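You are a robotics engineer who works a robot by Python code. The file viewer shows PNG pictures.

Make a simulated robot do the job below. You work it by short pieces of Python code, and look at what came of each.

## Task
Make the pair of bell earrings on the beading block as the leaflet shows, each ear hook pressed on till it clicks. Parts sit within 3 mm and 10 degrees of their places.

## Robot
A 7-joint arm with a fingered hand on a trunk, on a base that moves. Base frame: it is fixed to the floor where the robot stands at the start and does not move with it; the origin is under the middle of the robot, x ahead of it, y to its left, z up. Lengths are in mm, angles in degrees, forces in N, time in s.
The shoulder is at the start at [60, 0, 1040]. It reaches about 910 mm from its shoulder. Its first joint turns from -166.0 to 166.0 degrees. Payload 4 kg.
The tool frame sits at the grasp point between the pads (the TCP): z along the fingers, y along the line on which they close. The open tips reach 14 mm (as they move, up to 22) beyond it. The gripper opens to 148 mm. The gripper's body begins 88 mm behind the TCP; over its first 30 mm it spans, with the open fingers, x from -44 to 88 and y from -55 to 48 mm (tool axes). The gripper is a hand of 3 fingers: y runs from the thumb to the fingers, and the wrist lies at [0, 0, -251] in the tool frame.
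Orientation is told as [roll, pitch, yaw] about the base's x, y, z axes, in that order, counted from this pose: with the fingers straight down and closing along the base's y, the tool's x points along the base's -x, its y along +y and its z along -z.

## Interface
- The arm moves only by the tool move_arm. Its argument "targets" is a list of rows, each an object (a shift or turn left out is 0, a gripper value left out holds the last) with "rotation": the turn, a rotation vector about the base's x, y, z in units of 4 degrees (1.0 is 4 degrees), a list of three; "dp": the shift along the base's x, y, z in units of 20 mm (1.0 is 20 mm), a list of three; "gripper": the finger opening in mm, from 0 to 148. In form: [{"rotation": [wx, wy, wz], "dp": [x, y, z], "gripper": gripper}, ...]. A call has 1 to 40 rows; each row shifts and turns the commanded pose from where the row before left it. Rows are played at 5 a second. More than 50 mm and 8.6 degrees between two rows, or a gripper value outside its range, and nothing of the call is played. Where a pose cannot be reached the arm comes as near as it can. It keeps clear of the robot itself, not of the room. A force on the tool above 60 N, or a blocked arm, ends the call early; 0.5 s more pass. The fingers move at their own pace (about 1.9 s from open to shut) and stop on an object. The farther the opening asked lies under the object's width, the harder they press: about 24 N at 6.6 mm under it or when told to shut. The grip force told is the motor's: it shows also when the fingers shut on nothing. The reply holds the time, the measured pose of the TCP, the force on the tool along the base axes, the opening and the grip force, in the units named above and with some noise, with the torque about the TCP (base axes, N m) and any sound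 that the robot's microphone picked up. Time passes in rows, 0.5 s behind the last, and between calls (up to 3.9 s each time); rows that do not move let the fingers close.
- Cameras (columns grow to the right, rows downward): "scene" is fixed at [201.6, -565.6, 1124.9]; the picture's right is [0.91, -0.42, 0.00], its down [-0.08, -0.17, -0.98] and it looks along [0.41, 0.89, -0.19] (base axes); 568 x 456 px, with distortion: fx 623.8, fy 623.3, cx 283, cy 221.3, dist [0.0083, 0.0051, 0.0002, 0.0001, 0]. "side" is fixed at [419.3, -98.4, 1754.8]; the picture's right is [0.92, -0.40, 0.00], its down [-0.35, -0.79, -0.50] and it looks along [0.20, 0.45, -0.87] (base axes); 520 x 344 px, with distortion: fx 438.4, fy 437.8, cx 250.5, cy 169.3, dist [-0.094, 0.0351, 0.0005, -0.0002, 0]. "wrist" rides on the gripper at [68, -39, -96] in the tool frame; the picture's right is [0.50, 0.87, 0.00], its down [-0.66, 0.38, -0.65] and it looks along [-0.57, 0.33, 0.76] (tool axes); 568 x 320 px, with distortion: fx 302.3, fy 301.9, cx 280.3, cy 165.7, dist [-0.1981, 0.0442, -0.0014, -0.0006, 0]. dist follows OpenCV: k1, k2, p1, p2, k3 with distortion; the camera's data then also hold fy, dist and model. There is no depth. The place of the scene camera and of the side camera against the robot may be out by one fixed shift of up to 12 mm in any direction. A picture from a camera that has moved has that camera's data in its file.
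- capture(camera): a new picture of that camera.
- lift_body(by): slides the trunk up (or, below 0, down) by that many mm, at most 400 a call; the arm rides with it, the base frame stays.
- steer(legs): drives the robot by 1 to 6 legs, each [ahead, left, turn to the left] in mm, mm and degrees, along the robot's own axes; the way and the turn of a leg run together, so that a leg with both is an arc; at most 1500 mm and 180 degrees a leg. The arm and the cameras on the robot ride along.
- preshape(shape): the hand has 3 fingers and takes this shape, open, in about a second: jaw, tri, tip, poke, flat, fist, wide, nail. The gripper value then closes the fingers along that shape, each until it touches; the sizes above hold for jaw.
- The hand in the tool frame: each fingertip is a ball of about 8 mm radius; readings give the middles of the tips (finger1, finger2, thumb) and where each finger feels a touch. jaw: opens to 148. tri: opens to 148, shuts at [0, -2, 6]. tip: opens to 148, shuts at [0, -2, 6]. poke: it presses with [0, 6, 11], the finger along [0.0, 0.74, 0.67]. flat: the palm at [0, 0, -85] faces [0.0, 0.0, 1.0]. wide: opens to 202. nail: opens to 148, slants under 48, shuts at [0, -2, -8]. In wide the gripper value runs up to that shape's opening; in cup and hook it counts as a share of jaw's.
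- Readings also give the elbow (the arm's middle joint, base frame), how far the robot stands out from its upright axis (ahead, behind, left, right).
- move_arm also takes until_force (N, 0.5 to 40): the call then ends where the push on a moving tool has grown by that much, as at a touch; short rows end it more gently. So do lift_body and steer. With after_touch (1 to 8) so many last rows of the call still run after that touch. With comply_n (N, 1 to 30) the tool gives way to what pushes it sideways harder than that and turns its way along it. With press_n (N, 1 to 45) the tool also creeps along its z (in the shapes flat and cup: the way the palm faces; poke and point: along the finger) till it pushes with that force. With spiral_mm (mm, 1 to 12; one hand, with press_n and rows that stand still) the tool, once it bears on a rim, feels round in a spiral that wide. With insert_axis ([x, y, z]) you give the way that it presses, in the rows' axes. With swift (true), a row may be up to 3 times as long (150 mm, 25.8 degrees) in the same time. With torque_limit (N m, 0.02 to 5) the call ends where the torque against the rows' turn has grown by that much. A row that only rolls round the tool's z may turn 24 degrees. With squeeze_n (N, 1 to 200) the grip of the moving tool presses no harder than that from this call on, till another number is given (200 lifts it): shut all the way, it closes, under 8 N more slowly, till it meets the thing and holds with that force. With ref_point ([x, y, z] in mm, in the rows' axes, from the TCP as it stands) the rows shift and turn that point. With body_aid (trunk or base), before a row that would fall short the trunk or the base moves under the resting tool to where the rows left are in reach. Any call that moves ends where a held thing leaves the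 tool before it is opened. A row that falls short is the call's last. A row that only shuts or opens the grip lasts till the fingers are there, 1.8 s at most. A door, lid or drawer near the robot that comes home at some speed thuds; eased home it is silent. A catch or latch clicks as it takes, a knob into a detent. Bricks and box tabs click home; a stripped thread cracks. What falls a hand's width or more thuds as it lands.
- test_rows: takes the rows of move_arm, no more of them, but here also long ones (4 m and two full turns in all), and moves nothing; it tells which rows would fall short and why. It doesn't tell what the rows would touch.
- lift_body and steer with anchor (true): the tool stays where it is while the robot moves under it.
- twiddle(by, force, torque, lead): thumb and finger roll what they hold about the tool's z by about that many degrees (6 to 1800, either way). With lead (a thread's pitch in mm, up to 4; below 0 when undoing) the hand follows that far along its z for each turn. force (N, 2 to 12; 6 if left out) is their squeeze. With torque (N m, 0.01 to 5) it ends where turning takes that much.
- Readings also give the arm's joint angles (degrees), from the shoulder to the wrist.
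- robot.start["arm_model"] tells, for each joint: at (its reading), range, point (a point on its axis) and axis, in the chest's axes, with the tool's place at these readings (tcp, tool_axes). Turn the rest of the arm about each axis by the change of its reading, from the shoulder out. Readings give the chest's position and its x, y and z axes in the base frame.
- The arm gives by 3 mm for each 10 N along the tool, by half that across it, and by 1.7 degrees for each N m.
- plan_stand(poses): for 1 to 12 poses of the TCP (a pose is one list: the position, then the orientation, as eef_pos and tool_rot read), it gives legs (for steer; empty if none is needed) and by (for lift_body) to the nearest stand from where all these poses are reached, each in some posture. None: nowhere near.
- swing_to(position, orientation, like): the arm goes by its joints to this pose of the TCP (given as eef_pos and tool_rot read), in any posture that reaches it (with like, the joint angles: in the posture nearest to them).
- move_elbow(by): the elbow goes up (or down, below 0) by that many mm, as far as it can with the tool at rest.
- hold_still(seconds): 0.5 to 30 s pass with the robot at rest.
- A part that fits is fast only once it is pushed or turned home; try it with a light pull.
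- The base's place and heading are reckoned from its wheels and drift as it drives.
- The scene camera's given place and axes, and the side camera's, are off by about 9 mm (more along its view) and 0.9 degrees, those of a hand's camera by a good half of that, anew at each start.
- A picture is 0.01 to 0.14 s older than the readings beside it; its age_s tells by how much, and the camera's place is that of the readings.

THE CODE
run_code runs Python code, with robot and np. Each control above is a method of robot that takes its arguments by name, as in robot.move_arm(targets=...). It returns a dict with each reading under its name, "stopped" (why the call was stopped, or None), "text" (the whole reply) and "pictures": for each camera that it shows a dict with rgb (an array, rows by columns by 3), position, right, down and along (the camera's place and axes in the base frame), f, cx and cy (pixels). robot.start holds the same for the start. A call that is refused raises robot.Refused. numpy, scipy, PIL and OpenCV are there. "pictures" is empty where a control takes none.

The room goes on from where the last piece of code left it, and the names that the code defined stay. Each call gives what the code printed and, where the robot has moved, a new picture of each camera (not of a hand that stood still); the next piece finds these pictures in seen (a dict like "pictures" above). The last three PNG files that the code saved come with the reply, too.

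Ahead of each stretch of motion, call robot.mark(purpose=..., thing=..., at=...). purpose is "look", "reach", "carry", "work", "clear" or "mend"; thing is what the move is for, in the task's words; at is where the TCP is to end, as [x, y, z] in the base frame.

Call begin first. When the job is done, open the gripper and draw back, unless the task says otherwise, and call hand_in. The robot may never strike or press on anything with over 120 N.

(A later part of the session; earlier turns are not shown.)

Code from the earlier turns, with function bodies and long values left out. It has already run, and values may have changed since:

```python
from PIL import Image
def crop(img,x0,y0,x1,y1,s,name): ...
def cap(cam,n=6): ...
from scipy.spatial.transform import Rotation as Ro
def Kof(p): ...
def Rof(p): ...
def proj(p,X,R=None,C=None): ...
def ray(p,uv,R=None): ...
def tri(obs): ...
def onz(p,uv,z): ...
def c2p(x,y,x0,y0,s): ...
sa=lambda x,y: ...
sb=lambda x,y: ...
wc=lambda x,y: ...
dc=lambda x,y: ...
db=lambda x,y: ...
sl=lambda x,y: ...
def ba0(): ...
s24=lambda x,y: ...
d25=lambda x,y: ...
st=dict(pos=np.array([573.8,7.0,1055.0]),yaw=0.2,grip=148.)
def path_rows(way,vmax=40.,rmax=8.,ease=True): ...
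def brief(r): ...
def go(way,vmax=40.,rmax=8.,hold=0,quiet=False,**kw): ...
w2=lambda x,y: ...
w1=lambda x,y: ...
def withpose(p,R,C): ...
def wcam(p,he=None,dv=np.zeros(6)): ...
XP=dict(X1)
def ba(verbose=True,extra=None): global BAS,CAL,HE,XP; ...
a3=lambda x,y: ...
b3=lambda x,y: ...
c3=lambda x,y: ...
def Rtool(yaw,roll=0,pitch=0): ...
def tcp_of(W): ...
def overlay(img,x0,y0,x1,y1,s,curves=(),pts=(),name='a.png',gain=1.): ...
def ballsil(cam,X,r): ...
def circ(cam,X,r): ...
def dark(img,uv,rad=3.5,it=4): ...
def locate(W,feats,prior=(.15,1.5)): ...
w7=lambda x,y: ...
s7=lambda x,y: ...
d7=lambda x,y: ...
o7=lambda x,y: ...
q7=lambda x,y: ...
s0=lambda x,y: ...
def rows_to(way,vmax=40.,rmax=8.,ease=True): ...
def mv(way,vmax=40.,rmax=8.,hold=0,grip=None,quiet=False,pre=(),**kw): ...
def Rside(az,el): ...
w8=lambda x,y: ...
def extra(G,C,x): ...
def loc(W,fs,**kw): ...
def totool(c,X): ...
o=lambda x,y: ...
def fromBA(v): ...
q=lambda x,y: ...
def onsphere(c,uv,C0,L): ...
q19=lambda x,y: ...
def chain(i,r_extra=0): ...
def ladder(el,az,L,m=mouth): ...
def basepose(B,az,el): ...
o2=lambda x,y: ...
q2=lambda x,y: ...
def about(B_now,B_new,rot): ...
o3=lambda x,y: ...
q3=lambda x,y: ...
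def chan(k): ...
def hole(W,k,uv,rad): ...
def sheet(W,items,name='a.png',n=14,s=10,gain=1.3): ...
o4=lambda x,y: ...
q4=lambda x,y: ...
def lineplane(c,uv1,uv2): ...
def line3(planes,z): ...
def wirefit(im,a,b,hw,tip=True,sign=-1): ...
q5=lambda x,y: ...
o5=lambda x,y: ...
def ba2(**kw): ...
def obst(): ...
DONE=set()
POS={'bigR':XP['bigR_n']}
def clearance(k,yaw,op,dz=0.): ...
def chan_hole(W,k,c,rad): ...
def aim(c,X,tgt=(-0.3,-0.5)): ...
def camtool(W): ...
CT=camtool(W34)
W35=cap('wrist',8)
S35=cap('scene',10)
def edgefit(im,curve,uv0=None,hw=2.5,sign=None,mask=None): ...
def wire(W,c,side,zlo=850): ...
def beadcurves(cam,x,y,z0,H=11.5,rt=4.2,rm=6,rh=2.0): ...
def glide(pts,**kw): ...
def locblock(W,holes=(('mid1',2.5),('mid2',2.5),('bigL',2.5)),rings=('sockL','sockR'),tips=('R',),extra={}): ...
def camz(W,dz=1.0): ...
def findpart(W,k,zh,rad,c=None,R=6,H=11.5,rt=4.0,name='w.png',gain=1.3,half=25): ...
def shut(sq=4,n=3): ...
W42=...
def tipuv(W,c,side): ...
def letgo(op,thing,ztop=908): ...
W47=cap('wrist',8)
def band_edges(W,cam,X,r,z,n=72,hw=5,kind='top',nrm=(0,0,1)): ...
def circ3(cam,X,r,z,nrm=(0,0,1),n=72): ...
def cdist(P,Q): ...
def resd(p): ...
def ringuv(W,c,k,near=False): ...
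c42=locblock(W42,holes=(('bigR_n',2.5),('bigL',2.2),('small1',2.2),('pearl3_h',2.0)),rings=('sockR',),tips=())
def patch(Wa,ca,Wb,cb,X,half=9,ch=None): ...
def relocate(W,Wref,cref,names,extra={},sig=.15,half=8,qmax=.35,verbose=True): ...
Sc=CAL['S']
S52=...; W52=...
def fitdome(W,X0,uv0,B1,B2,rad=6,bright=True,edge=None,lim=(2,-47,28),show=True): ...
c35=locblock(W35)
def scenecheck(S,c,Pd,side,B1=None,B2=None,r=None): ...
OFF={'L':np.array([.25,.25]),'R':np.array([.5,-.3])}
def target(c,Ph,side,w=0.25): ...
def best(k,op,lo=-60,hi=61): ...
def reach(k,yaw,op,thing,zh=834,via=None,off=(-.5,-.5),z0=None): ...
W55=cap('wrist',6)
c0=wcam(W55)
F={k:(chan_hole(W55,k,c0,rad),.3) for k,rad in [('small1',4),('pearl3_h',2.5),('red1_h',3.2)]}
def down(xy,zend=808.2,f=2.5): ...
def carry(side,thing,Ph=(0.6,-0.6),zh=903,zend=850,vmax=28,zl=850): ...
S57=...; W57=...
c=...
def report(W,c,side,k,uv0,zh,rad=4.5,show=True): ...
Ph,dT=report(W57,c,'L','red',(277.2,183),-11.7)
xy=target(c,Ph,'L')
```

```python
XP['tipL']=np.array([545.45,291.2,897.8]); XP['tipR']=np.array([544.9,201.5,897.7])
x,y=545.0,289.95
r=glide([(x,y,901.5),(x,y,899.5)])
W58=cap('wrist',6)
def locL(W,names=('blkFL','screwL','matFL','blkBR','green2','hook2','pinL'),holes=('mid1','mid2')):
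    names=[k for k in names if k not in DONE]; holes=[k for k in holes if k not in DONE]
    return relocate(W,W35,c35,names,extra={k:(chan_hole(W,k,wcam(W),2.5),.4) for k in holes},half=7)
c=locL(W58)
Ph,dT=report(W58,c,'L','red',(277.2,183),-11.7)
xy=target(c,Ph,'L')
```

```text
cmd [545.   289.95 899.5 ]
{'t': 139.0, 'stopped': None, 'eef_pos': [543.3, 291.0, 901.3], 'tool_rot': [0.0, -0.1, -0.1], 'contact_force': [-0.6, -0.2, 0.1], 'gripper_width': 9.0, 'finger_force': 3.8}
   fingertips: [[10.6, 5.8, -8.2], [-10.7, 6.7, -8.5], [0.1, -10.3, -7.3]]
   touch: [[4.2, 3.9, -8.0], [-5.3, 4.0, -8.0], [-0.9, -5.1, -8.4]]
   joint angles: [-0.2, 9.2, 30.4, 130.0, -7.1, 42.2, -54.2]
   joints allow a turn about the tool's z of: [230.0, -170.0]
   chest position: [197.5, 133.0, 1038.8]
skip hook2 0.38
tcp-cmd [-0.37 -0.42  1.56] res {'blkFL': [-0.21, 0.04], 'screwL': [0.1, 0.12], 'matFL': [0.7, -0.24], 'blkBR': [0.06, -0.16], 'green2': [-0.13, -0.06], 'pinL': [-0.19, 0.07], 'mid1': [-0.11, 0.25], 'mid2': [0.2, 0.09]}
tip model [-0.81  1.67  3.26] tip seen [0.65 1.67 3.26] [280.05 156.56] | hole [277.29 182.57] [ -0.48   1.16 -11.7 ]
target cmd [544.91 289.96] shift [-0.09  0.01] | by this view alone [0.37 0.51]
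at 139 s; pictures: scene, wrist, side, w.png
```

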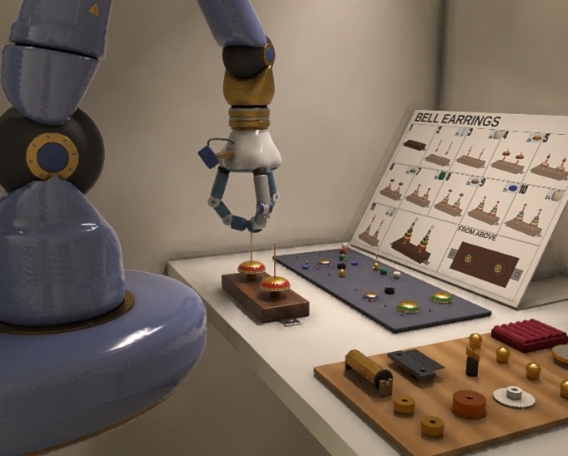

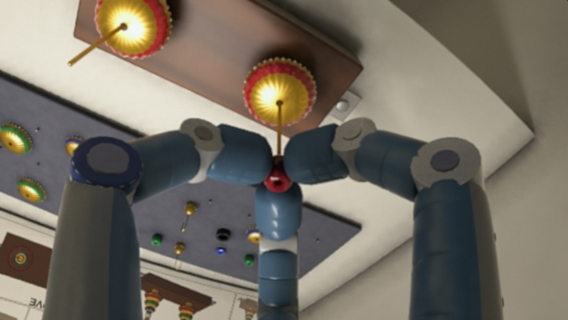

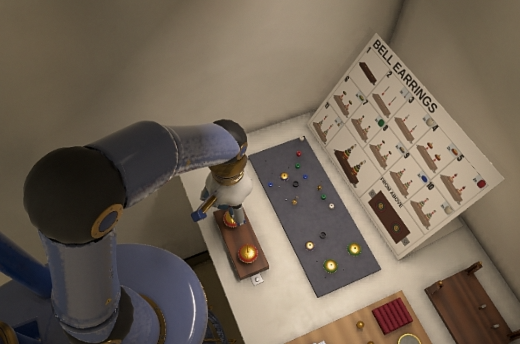

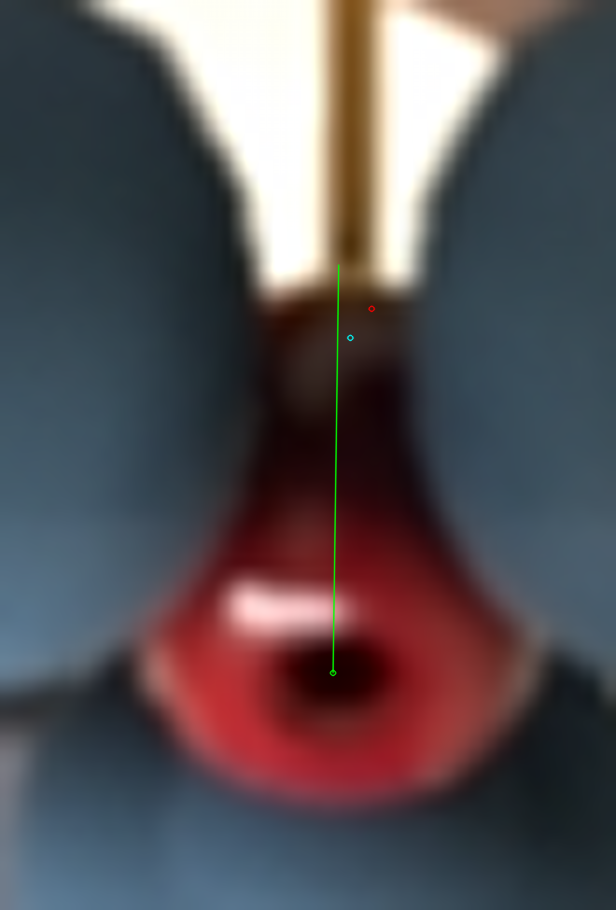

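```python
def thread(xy,zend,f=2.3,zc=896.5):
    z0=st['pos'][2]; zs=[]; z=z0
    while z>zend+1e-6:
        step=3.0 if z>zc+4.5 else 1.7 if z>zc-4 else 3.0 if z>zc-10 else 5.0
        z=max(z-step,zend); zs.append(z)
    if len(zs)>1 and zs[-2]-zs[-1]<1.5: zs.pop(-2)
    return glide([(xy[0],xy[1],z) for z in zs],until_force=f)
r=thread(st['pos'][:2]+[0.15,0.25],853)
W59=cap('wrist',4); S59=cap('scene',8)
crop(W59['rgb'],190,70,370,300,4,'w.png'); crop(S59['rgb'],215,210,295,310,9,'s.png')
```

```text
cmd [545.15 290.2  853.  ]
{'t': 142.3, 'stopped': None, 'eef_pos': [545.4, 290.2, 852.8], 'tool_rot': [0.0, -0.1, -0.1], 'contact_force': [0.8, -0.4, 0.4], 'gripper_width': 9.0, 'finger_force': 3.7}
   fingertips: [[9.7, 4.8, -8.4], [-11.5, 5.6, -9.1], [0.3, -12.9, -7.8]]
   touch: [[4.7, 1.6, -8.3], [-6.3, 2.6, -7.8], [-1.2, -5.4, -7.7]]
   joint angles: [-3.5, 16.4, 27.7, 132.4, -13.8, 33.8, -48.0]
   joints allow a turn about the tool's z of: [290.0, -170.0]
   chest position: [197.6, 133.0, 1038.8]
at 142 s; pictures: scene, wrist, side, w.png, s.png
```

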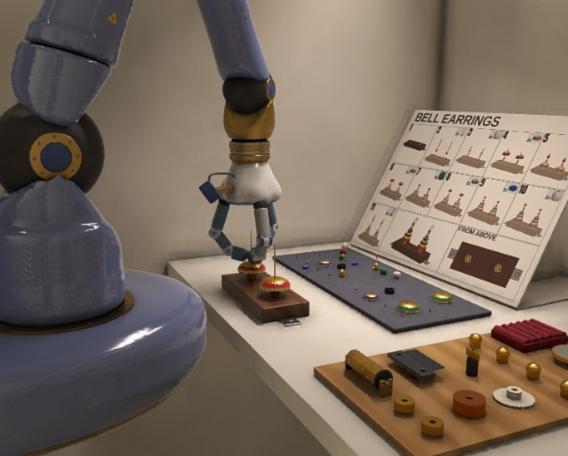

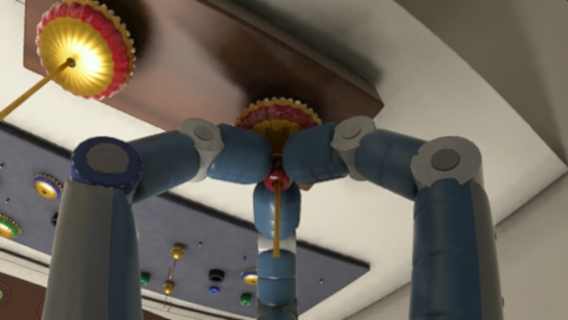

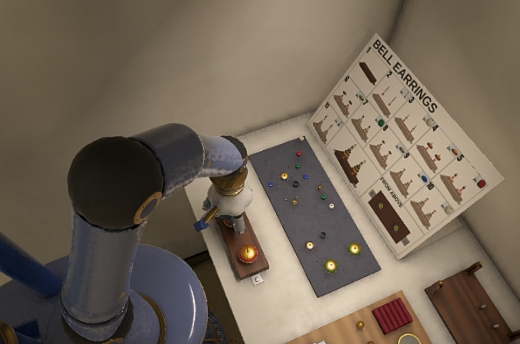

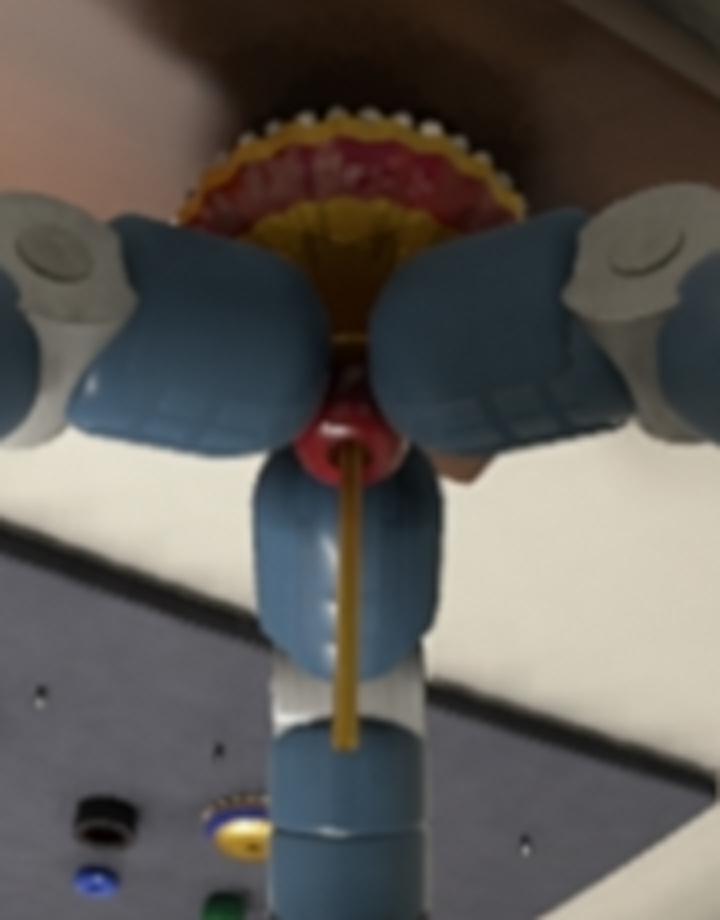

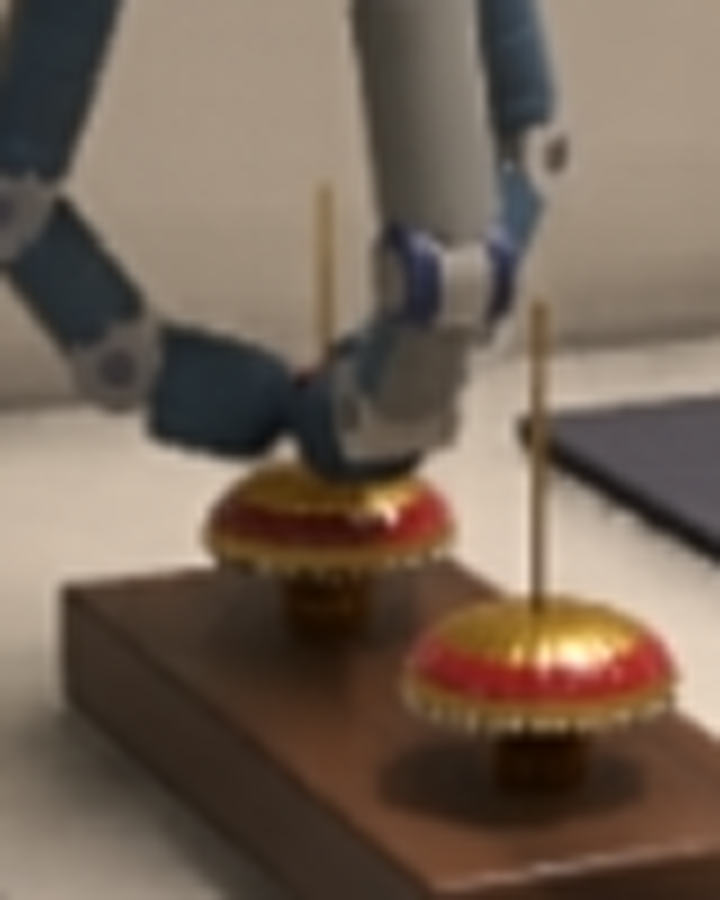

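```python
print([(y,round(float(clearance('red2',y,22)[0]),1)) for y in range(46,60,2)])
letgo(22,'red bead')
r=reach('red2',53,22,'second red bead')
W60=cap('wrist',6); S60=cap('scene',8)
c,X=findpart(W60,'red2',821,3.2,R=5.9,H=13,rt=4)
crop(S60['rgb'],215,210,295,310,9,'s.png')
```

```text
[(46, 2.9), (48, 4.2), (50, 5.5), (52, 6.1), (54, 5.2), (56, 4.2), (58, 3.2)]
open 21.1 [0.8, -1.0, -0.2] []
cmd [767.6  399.99 834.  ]
{'t': 146.4, 'stopped': None, 'eef_pos': [767.1, 401.5, 834.3], 'tool_rot': [-0.1, -0.4, 53.2], 'contact_force': [-0.7, -0.2, 0.1], 'gripper_width': 21.8, 'finger_force': 0.1}
   fingertips: [[17.0, 8.7, -8.0], [-17.0, 8.4, -8.5], [-0.5, -19.6, -7.9]]
   joint angles: [-9.8, 54.1, 31.8, 72.1, -29.1, 61.1, -98.4]
   joints allow a turn about the tool's z of: [310.0, -90.0]
   chest position: [197.5, 132.9, 1038.8]
red2 found [767.3  399.14 821.  ] vs [768.1  400.49 821.  ] tool [ 1.9  -0.35 13.99]
at 146 s; pictures: scene, wrist, side, w.png, s.png
```

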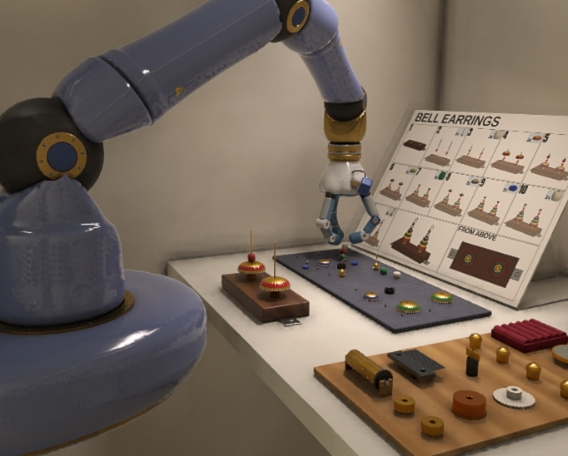

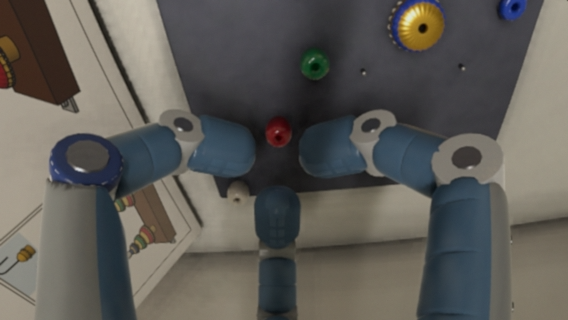

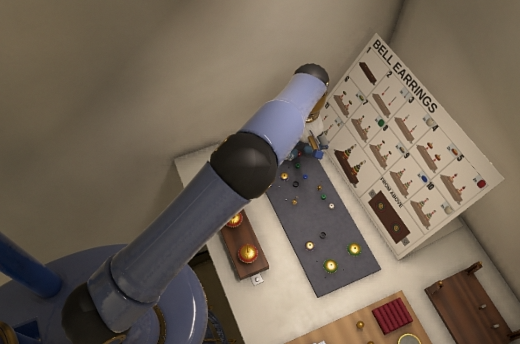

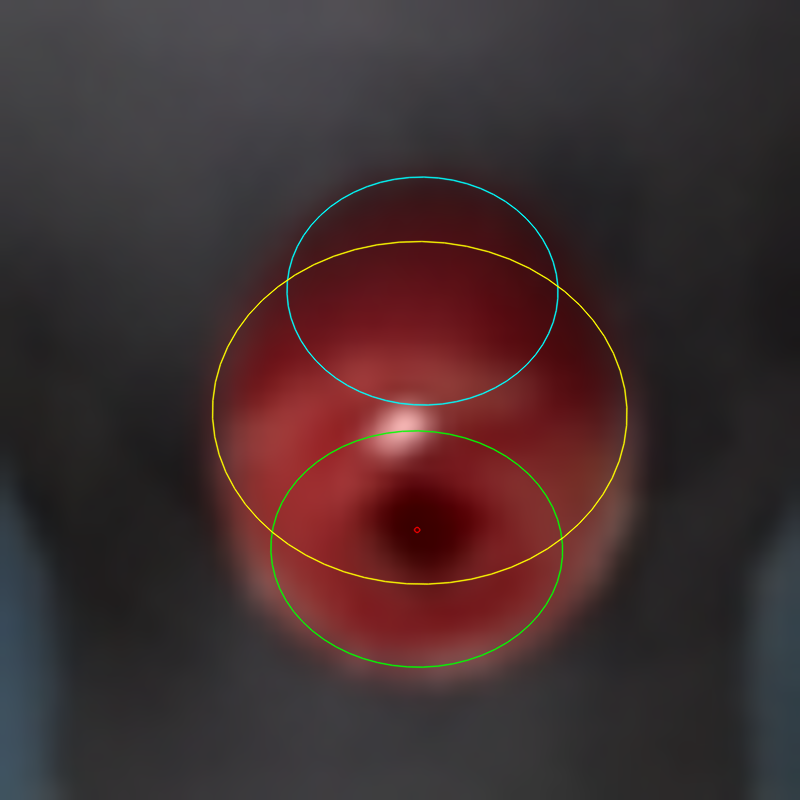

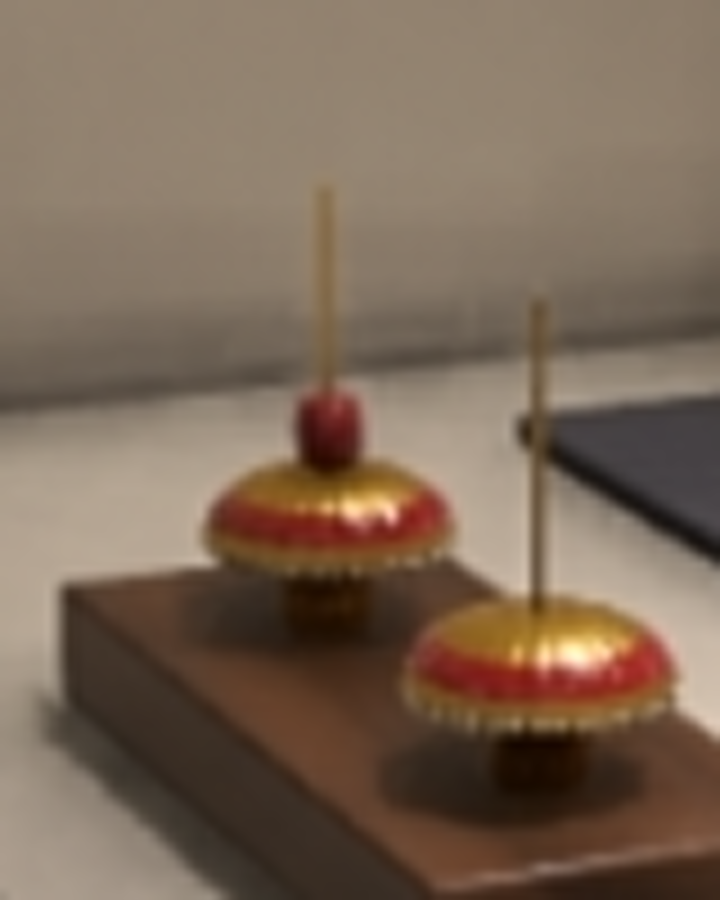

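```python
def pickbead(k,c,X,side,thing,zhole,tgt=(0.6,-0.6),gain=0.8,lo=6,hi=12,zend=850):
    xy=st['pos'][:2]+gain*(aim(c,X,tgt)-st['pos'][:2]); print(xy)
    down(xy)
    if st['pos'][2]>811: return None
    r=shut(); W=cap('wrist',4)
    uvh=hole(W,k,proj(CT,[0.3,-0.2,zhole])[0],5.5); uvh=hole(W,k,uvh,4.5); Ph=onz(CT,uvh,zhole)[0]; print('hole',uvh,Ph.round(2))
    overlay(W['rgb'],254,135,298,200,10,name='w0.png',gain=1.6,pts=[(uvh,(0,255,0))])
    if not(lo<r['gripper_width']<hi) or np.linalg.norm(Ph[:2])>3: return W,uvh,None
    DONE.add(k); carry(side,thing,Ph=Ph[:2],zend=zend)
    return W,uvh,cap('wrist',8)
def locR(W,names=('blkBR','screwR','matFR','pearl3','green2','small1','small2','pinR','blue1'),holes=()):
    names=[k for k in names if k not in DONE]; holes=[k for k in holes if k not in DONE]
    return relocate(W,W47,c47,names,extra={k:(chan_hole(W,k,wcam(W),2.5),.4) for k in holes},half=7)
c47=relocate(W47,W42,c42,['blkBR','screwR','matFR','pearl3','small1'],extra={'sockR':(ringuv(W47,wcam(W47),'sockR',True)[0],.3),'tipL':(wire(W47,wcam(W47),'L',875)[1],.5)})
print(c47['res'],c47['tcp'])
W61,uvh,W62=pickbead('red2',c,X,'R','second red bead onto the right pin',-11.7,zend=853)
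if W62 is not None:
    c=locR(W62); Ph,dT=report(W62,c,'R','red',uvh,-11.7); xy=target(c,Ph,'R')
```

```text
{'blkBR': array([ 0.05, -0.12]), 'screwR': array([ 0.07, -0.04]), 'matFR': array([-0.05,  0.14]), 'pearl3': array([0.04, 0.07]), 'small1': array([-0.12,  0.05]), 'sockR': array([ 0.1, -0.1]), 'tipL': array([-0.46,  0.02])} [545.223 203.222 902.034]
[766.864 399.343]
cmd [766.86 399.34 808.2 ]
{'t': 148.1, 'stopped': None, 'eef_pos': [766.9, 400.7, 807.8], 'tool_rot': [-0.1, -0.4, 53.0], 'contact_force': [0.2, -0.6, 0.4], 'gripper_width': 21.8, 'finger_force': 0.0}
   fingertips: [[17.0, 8.7, -8.0], [-17.0, 8.4, -8.5], [-0.5, -19.6, -7.9]]
   joint angles: [-10.0, 56.1, 30.9, 73.3, -30.0, 58.1, -97.7]
   joints allow a turn about the tool's z of: [310.0, -90.0]
   chest position: [197.6, 133.0, 1038.7]
{'t': 149.5, 'stopped': None, 'eef_pos': [766.9, 400.8, 807.8], 'tool_rot': [-0.1, -0.4, 53.0], 'contact_force': [0.6, 0.3, 0.3], 'gripper_width': 9.3, 'finger_force': 3.9}
   mean force: [-0.09, -0.16, 0.22]
   fingertips: [[10.6, 4.7, -8.8], [-10.9, 5.6, -9.0], [0.1, -11.2, -8.4]]
   touch: [[5.4, 3.1, -7.6], [-5.6, 3.9, -7.9], [-1.1, -4.5, -7.7]]
   joint angles: [-10.0, 56.0, 30.9, 73.3, -30.0, 58.1, -97.7]
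   joints allow a turn about the tool's z of: [310.0, -90.0]
   chest position: [197.6, 133.0, 1038.7]
hole [277.2   182.162] [ -0.31   1.02 -11.7 ]
cmd [544.09 200.78 903.  ]
{'t': 153.0, 'stopped': None, 'eef_pos': [543.0, 202.6, 902.7], 'tool_rot': [-0.3, -0.4, 0.4], 'contact_force': [-0.4, -0.3, 0.4], 'gripper_width': 8.6, 'finger_force': 4.1}
   fingertips: [[10.9, 5.6, -9.0], [-10.9, 5.6, -9.0], [0.1, -11.2, -8.4]]
   touch: [[4.9, 3.0, -8.4], [-6.4, 3.0, -8.5], [-0.8, -5.0, -8.7]]
   joint angles: [13.4, 2.9, 27.8, 136.2, -2.6, 40.9, -73.9]
   joints allow a turn about the tool's z of: [240.0, -100.0]
   chest position: [197.4, 133.0, 1038.8]
skip small2 0.64
tcp-cmd [-0.75  1.63  2.47] res {'blkBR': [0.03, 0.04], 'screwR': [0.16, 0.2], 'matFR': [-0.46, 0.01], 'pearl3': [0.04, 0.04], 'green2': [-1.11, -0.07], 'small1': [0.06, 0.01], 'pinR': [0.16, -0.16], 'blue1': [-0.0, -0.0]}
tip model [-1.49 -0.89  7.79] tip seen [-1.77 -2.1   7.79] [269.67 150.3 ] | hole [277.18 181.09] [  0.18   0.73 -11.7 ]
target cmd [544.98 200.55] shift [ 0.89 -0.24] | by this view alone [ 1.82 -1.68]
at 153 s; pictures: scene, wrist, side, w0.png, w.png
```

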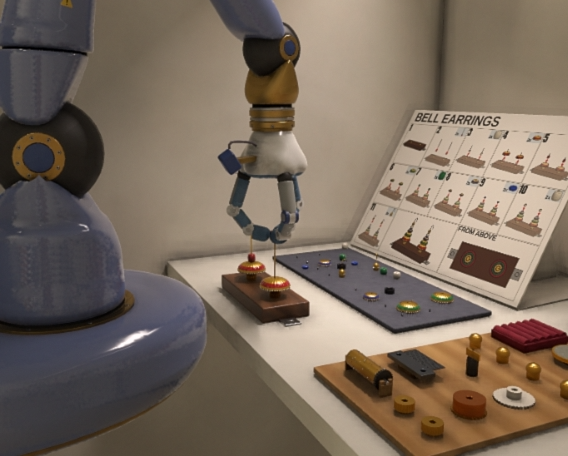

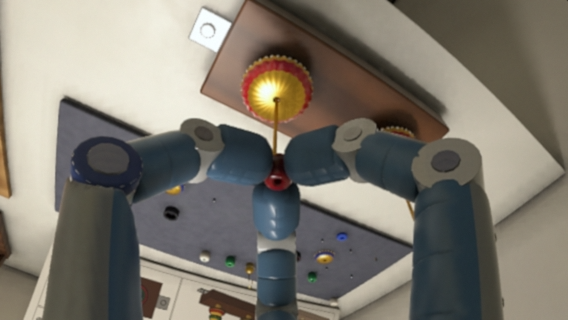

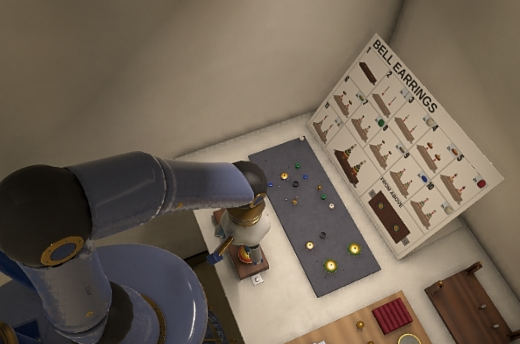

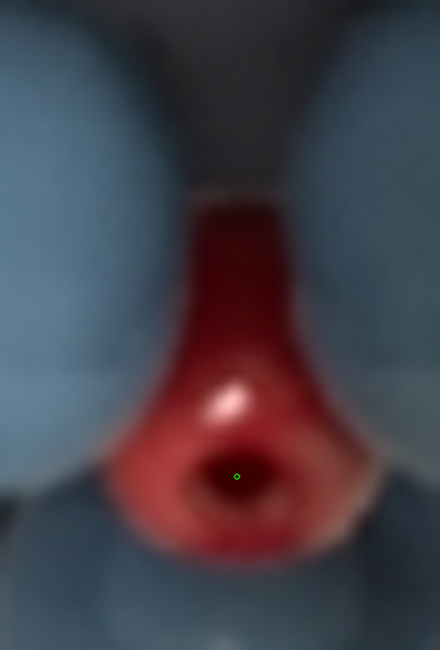

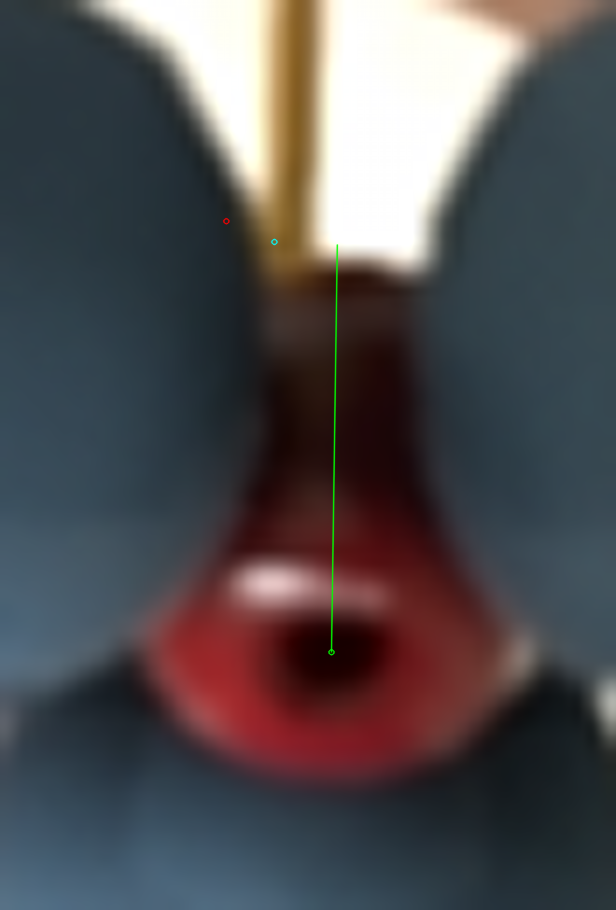

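```python
S62=cap('scene',10)
def wireR(W,c,zlo=872):
    s=XP['sockR']; t=XP['tipR']; a=s+(t-s)*(zlo-s[2])/(t[2]-s[2])
    a_,b_=wirefit(W['f32'][:,:,2],proj(c,a)[0],proj(c,t)[0],4.0); d=(b_-a_)/np.linalg.norm(b_-a_); return a_,b_-1.1*d
for nm,W,c_,S in [('35',W35,c35,S35),('52',W52,locL(W52),S52),('57',W57,locL(W57),S57),('58',W58,locL(W58),S60)]:
    a,b=wireR(W,c_); sa,sb=wirefit(S['f32'][:,:,2],(274.4,262),(274.4,243),2.0)
    print(nm,b.round(2),(b-proj(c_,XP['tipR'])[0]).round(2),'scene',sb.round(2),onz(c_,b,897.7).round(2),tri([(c_,b),(Sc,sb)])[0].round(2))
a,b=wirefit(W62['f32'][:,:,2],(276,128),(274.5,146),3.0,tip=False); print(a,b,proj(c,[XP['tipR']-[0,0,22],XP['tipR']-[0,0,5]]))
print(dark(W62['f32'],(277,99),4),proj(c,np.r_[XP['sockR'][:2],849.5]))
crop(S62['rgb'],245,215,305,285,12,'s.png')
overlay(W62['rgb'],225,45,335,200,6,name='w.png',curves=[(proj(c,np.array([XP['sockR'],XP['tipR']])),(0,255,0))],pts=[(proj(c,np.r_[XP['sockR'][:2],849.5]),(0,255,255))])
```

```text
skip hook2 0.38
35 [68.91 53.99] [-0.71 -0.32] scene [274.31 243.5 ] [[544.9  201.19 897.7 ]] [544.96 201.16 897.69]
52 [67.33 52.12] [-0.08 -0.47] scene [274.45 243.1 ] [[544.72 201.44 897.7 ]] [544.99 201.4  897.97]
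57 [69.15 55.08] [-0.34 -0.14] scene [274.44 243.1 ] [[544.9  201.35 897.7 ]] [545.03 201.38 898.03]
58 [69.53 63.34] [ 0.13 -0.33] scene [274.42 242.8 ] [[544.74 201.53 897.7 ]] [544.93 201.59 898.28]
[274.938 127.915] [274.393 145.992] [[274.424 123.992]
 [273.432 144.836]]
[275.393  99.634] [[275.815  98.314]]
at 153 s; pictures: s.png, w.png
```

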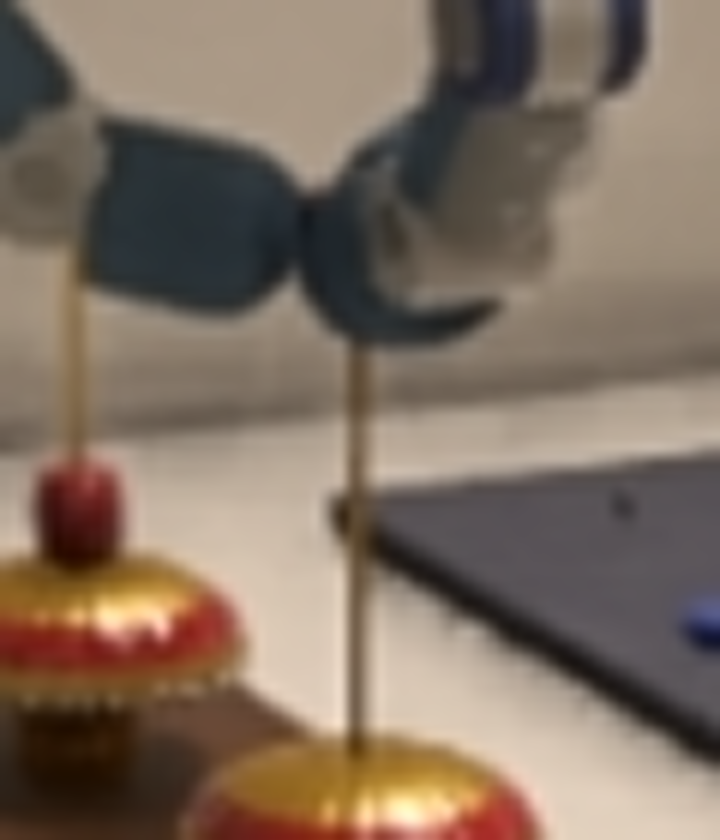

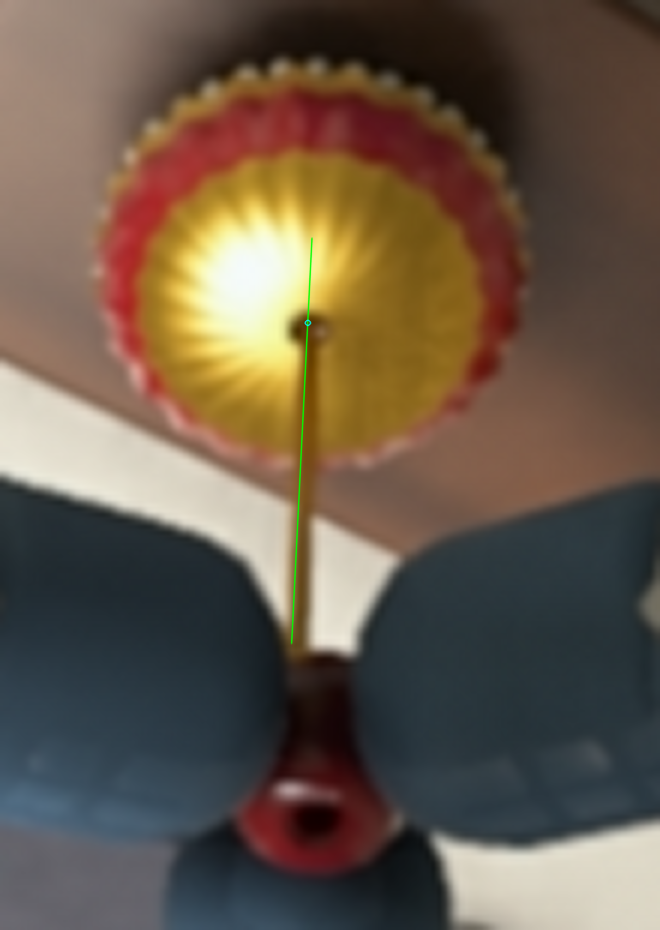

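```python
XP['tipR']=np.array([544.95,201.45,897.8])
x,y=st['pos'][:2]+[0.95,-0.45]
r=glide([(x,y,902.5)])
W63=cap('wrist',8)
c=locR(W63,names=('blkBR','screwR','matFR','pearl3','small1','pinR','blue1')); Ph,dT=report(W63,c,'R','red',uvh,-11.7); xy=target(c,Ph,'R')
```

```text
cmd [545.04 200.33 902.5 ]
{'t': 153.6, 'stopped': None, 'eef_pos': [544.5, 201.9, 902.3], 'tool_rot': [-0.2, -0.3, 0.3], 'contact_force': [0.2, 0.5, 0.3], 'gripper_width': 8.6, 'finger_force': 4.0}
   fingertips: [[10.9, 5.6, -9.0], [-10.9, 5.6, -9.0], [0.1, -11.2, -8.4]]
   touch: [[5.1, 2.2, -7.8], [-5.7, 2.8, -8.0], [-0.4, -4.8, -6.7]]
   joint angles: [13.5, 3.2, 27.7, 136.0, -2.8, 40.9, -73.9]
   joints allow a turn about the tool's z of: [240.0, -100.0]
   chest position: [197.4, 132.9, 1038.8]
tcp-cmd [-0.58  0.4   1.52] res {'blkBR': [0.02, -0.03], 'screwR': [-0.22, 0.05], 'matFR': [-0.0, -0.21], 'pearl3': [-0.0, 0.18], 'small1': [-0.19, 0.09], 'pinR': [0.71, 0.18], 'blue1': [-0.1, -0.4]}
tip model [-0.46  0.74  6.22] tip seen [-0.13  0.72  6.22] [277.23 152.56] | hole [277.13 181.05] [  0.18   0.71 -11.7 ]
target cmd [544.98 200.82] shift [-0.06  0.49] | by this view alone [ 0.75 -0.04]
at 154 s; pictures: scene, wrist, side, w.png
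```

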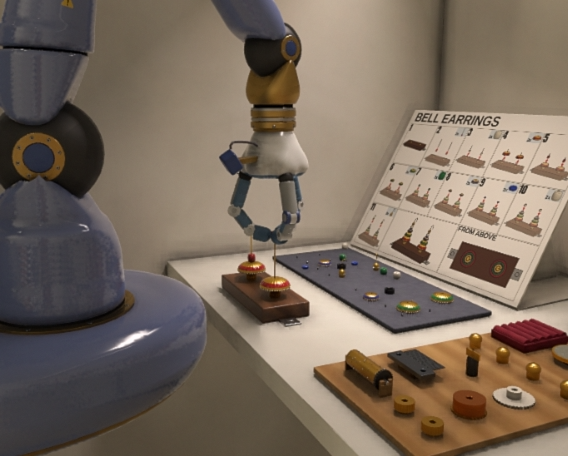

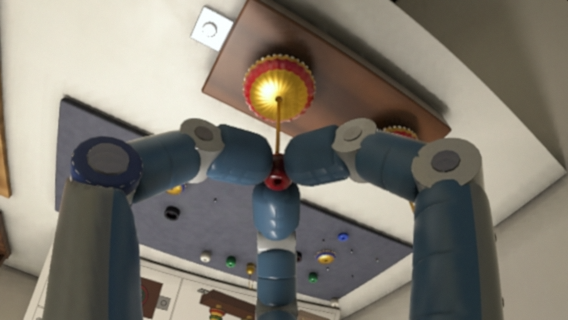

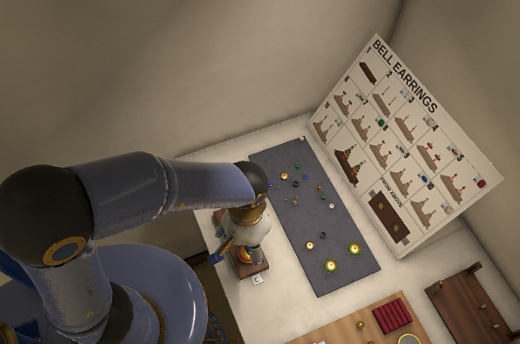

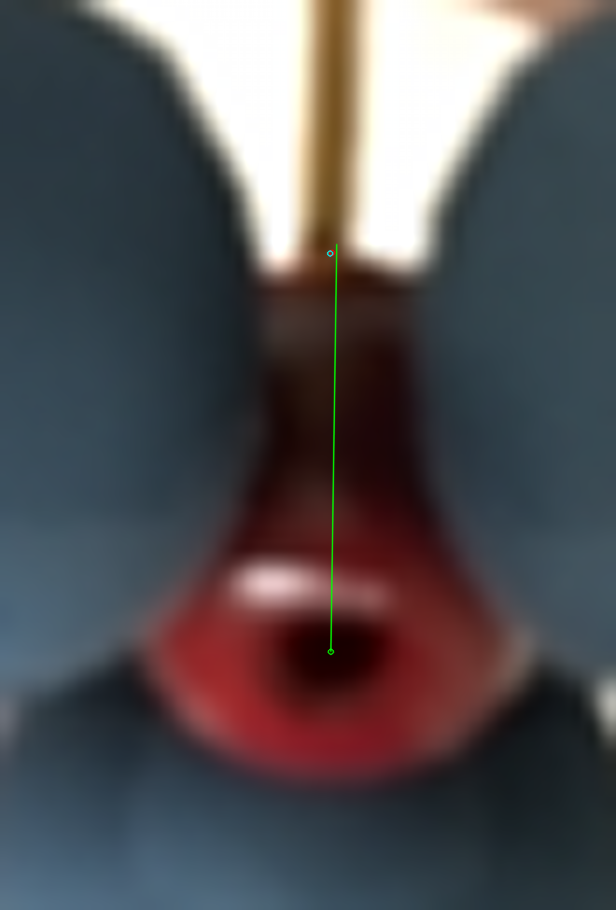

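```python
def inspect_thread(side):
    W=cap('wrist',4); S=cap('scene',8)
    a=crop(W['rgb'],190,70,370,295,4,'w.png'); b=crop(S['rgb'],215,210,305,310,9,'w.png'); Image.fromarray(np.hstack([a,b])).save('w.png'); return W,S
r=thread(st['pos'][:2]+[0.15,0.2],853)
W64,S64=inspect_thread('R')
best('mid1',42); best('mid2',42)
```

```text
cmd [545.19 200.53 853.  ]
{'t': 157.0, 'stopped': None, 'eef_pos': [544.9, 201.4, 852.2], 'tool_rot': [-0.2, -0.3, 0.3], 'contact_force': [-0.1, 0.2, 0.2], 'gripper_width': 8.5, 'finger_force': 4.2}
   fingertips: [[10.6, 5.1, -9.1], [-10.9, 5.6, -9.0], [0.1, -11.2, -8.4]]
   touch: [[4.4, 2.1, -7.8], [-5.3, 2.5, -8.3], [0.3, -5.5, -8.2]]
   joint angles: [10.6, 11.8, 25.8, 138.7, -10.8, 30.9, -66.2]
   joints allow a turn about the tool's z of: [310.0, -160.0]
   chest position: [197.6, 132.9, 1038.8]
mid1 42 [(-60, -4.7, 'post0'), (-50, -5.7, 'post0'), (-40, -3.3, 'post0'), (-30, -0.8, 'post1'), (-20, -4.6, 'post1'), (-10, -5.2, 'post1'), (0, -2.0, 'post1'), (10, -5.3, 'post3'), (20, -5.3, 'post3'), (30, -1.7, 'post3'), (40, -4.6, 'post2'), (50, -5.7, 'post2'), (60, -4.7, 'post0')]
mid2 42 [(-60, 3.3, 'post2'), (-50, 3.8, 'post2'), (-40, 9.0, 'post2'), (-30, 14.4, 'pinR'), (-20, 12.0, 'pinR'), (-10, 13.6, 'pinR'), (0, 7.8, 'post3'), (10, 2.1, 'post3'), (20, -0.2, 'post3'), (30, 2.2, 'post3'), (40, 1.5, 'mid1'), (50, 2.6, 'mid1'), (60, 3.3, 'post2')]
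at 157 s; pictures: scene, wrist, side, w.png
```

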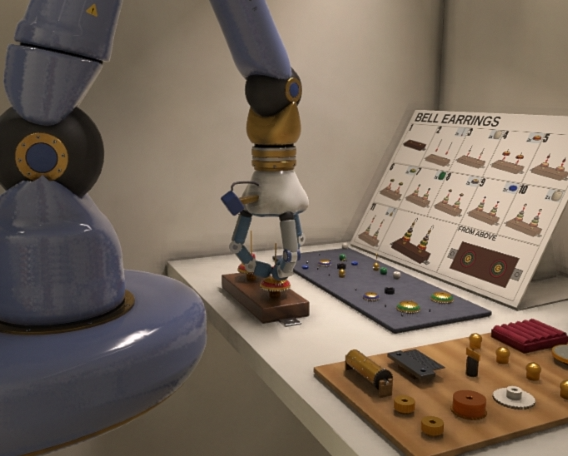

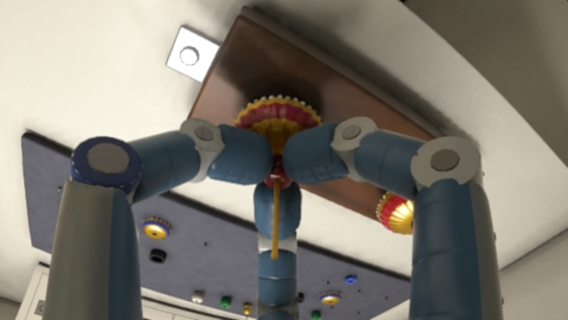

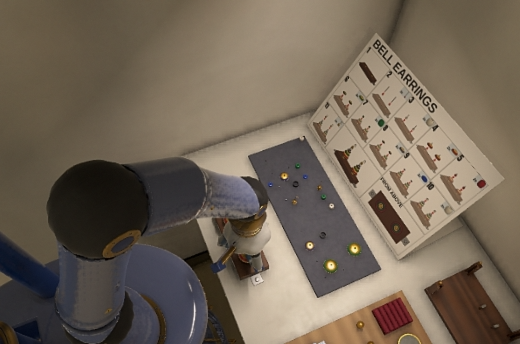

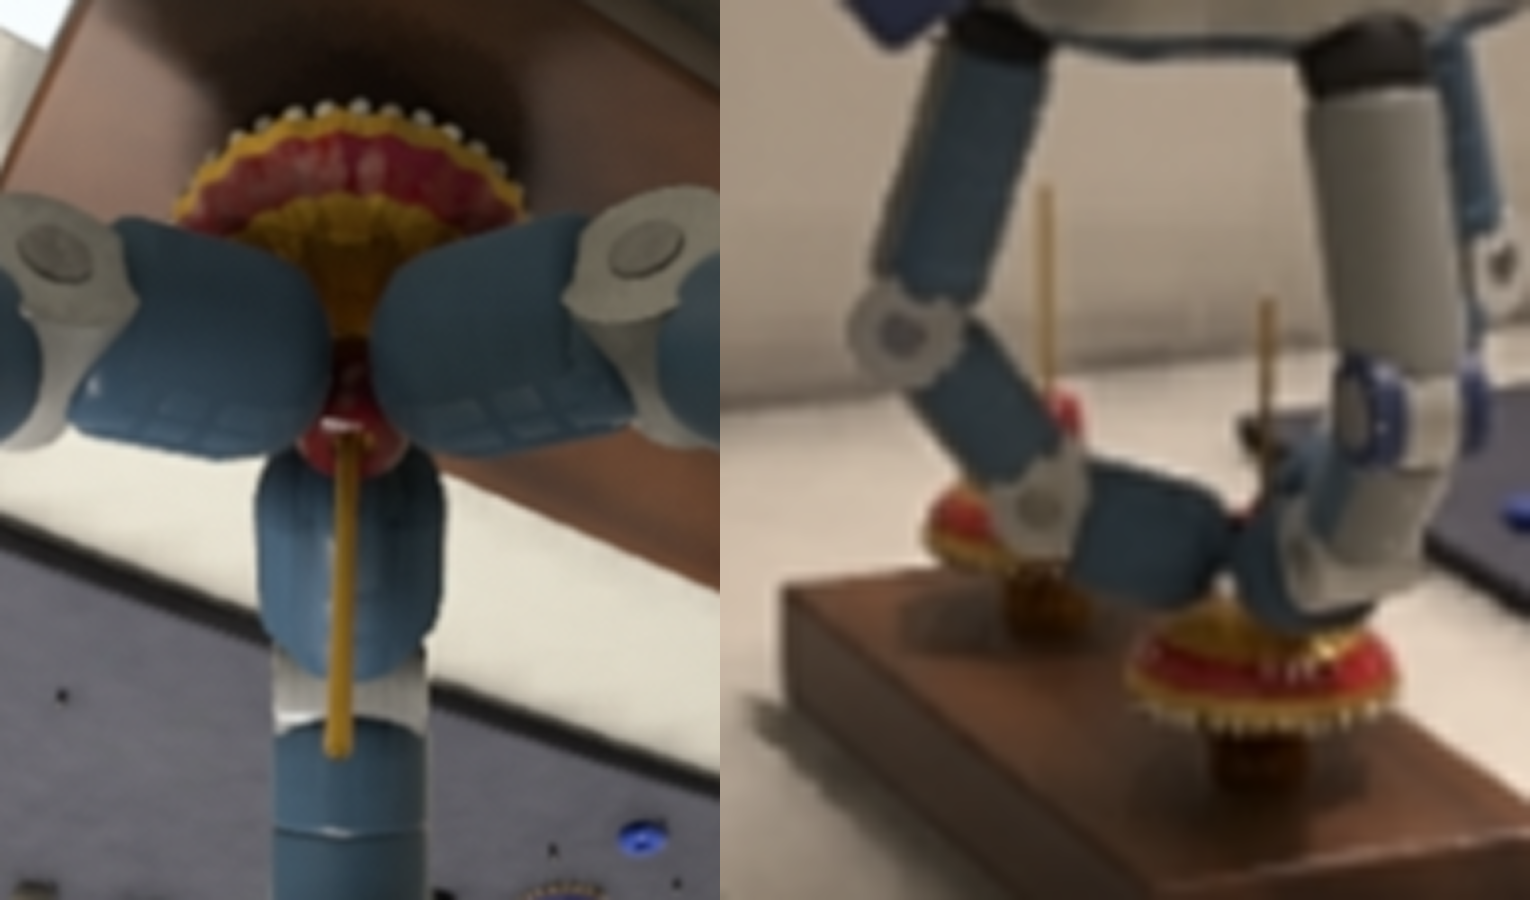

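```python
print([(y,round(float(clearance('mid1',y,37)[0]),1)) for y in range(-38,-27,1)])
letgo(24,'second red bead')
r=reach('mid1',-33,37,'green dome',zh=832,off=(-.3,-.3))
W65=cap('wrist',6); S65=cap('scene',8)
c,X=findpart(W65,'mid1',818.7,5,R=16,H=10,half=57)
crop(S65['rgb'],215,210,305,310,9,'s.png')
```

```text
[(-38, -2.1), (-37, -1.7), (-36, -1.3), (-35, -0.9), (-34, -0.5), (-33, -0.1), (-32, 0.3), (-31, 0.2), (-30, -0.2), (-29, -0.6), (-28, -1.0)]
open 23.6 [-0.7, 0.2, 0.2] []
cmd [705.63 111.26 832.  ]
{'t': 160.7, 'stopped': None, 'eef_pos': [706.7, 112.7, 831.8], 'tool_rot': [-0.2, -0.2, -32.7], 'contact_force': [0.1, 0.5, -0.9], 'gripper_width': 36.7, 'finger_force': 0.0}
   fingertips: [[22.5, 14.1, -8.1], [-22.8, 13.1, -7.6], [-0.1, -26.5, -8.4]]
   joint angles: [13.6, 32.9, 13.9, 107.5, -12.0, 40.9, -49.9]
   joints allow a turn about the tool's z of: [280.0, -160.0]
   chest position: [197.5, 132.9, 1038.8]
mid1 found [706.28 111.64 818.7 ] vs [705.93 111.56 818.7 ] tool [-0.24 -0.24 14.3 ]
at 161 s; pictures: scene, wrist, side, w.png, s.png
```

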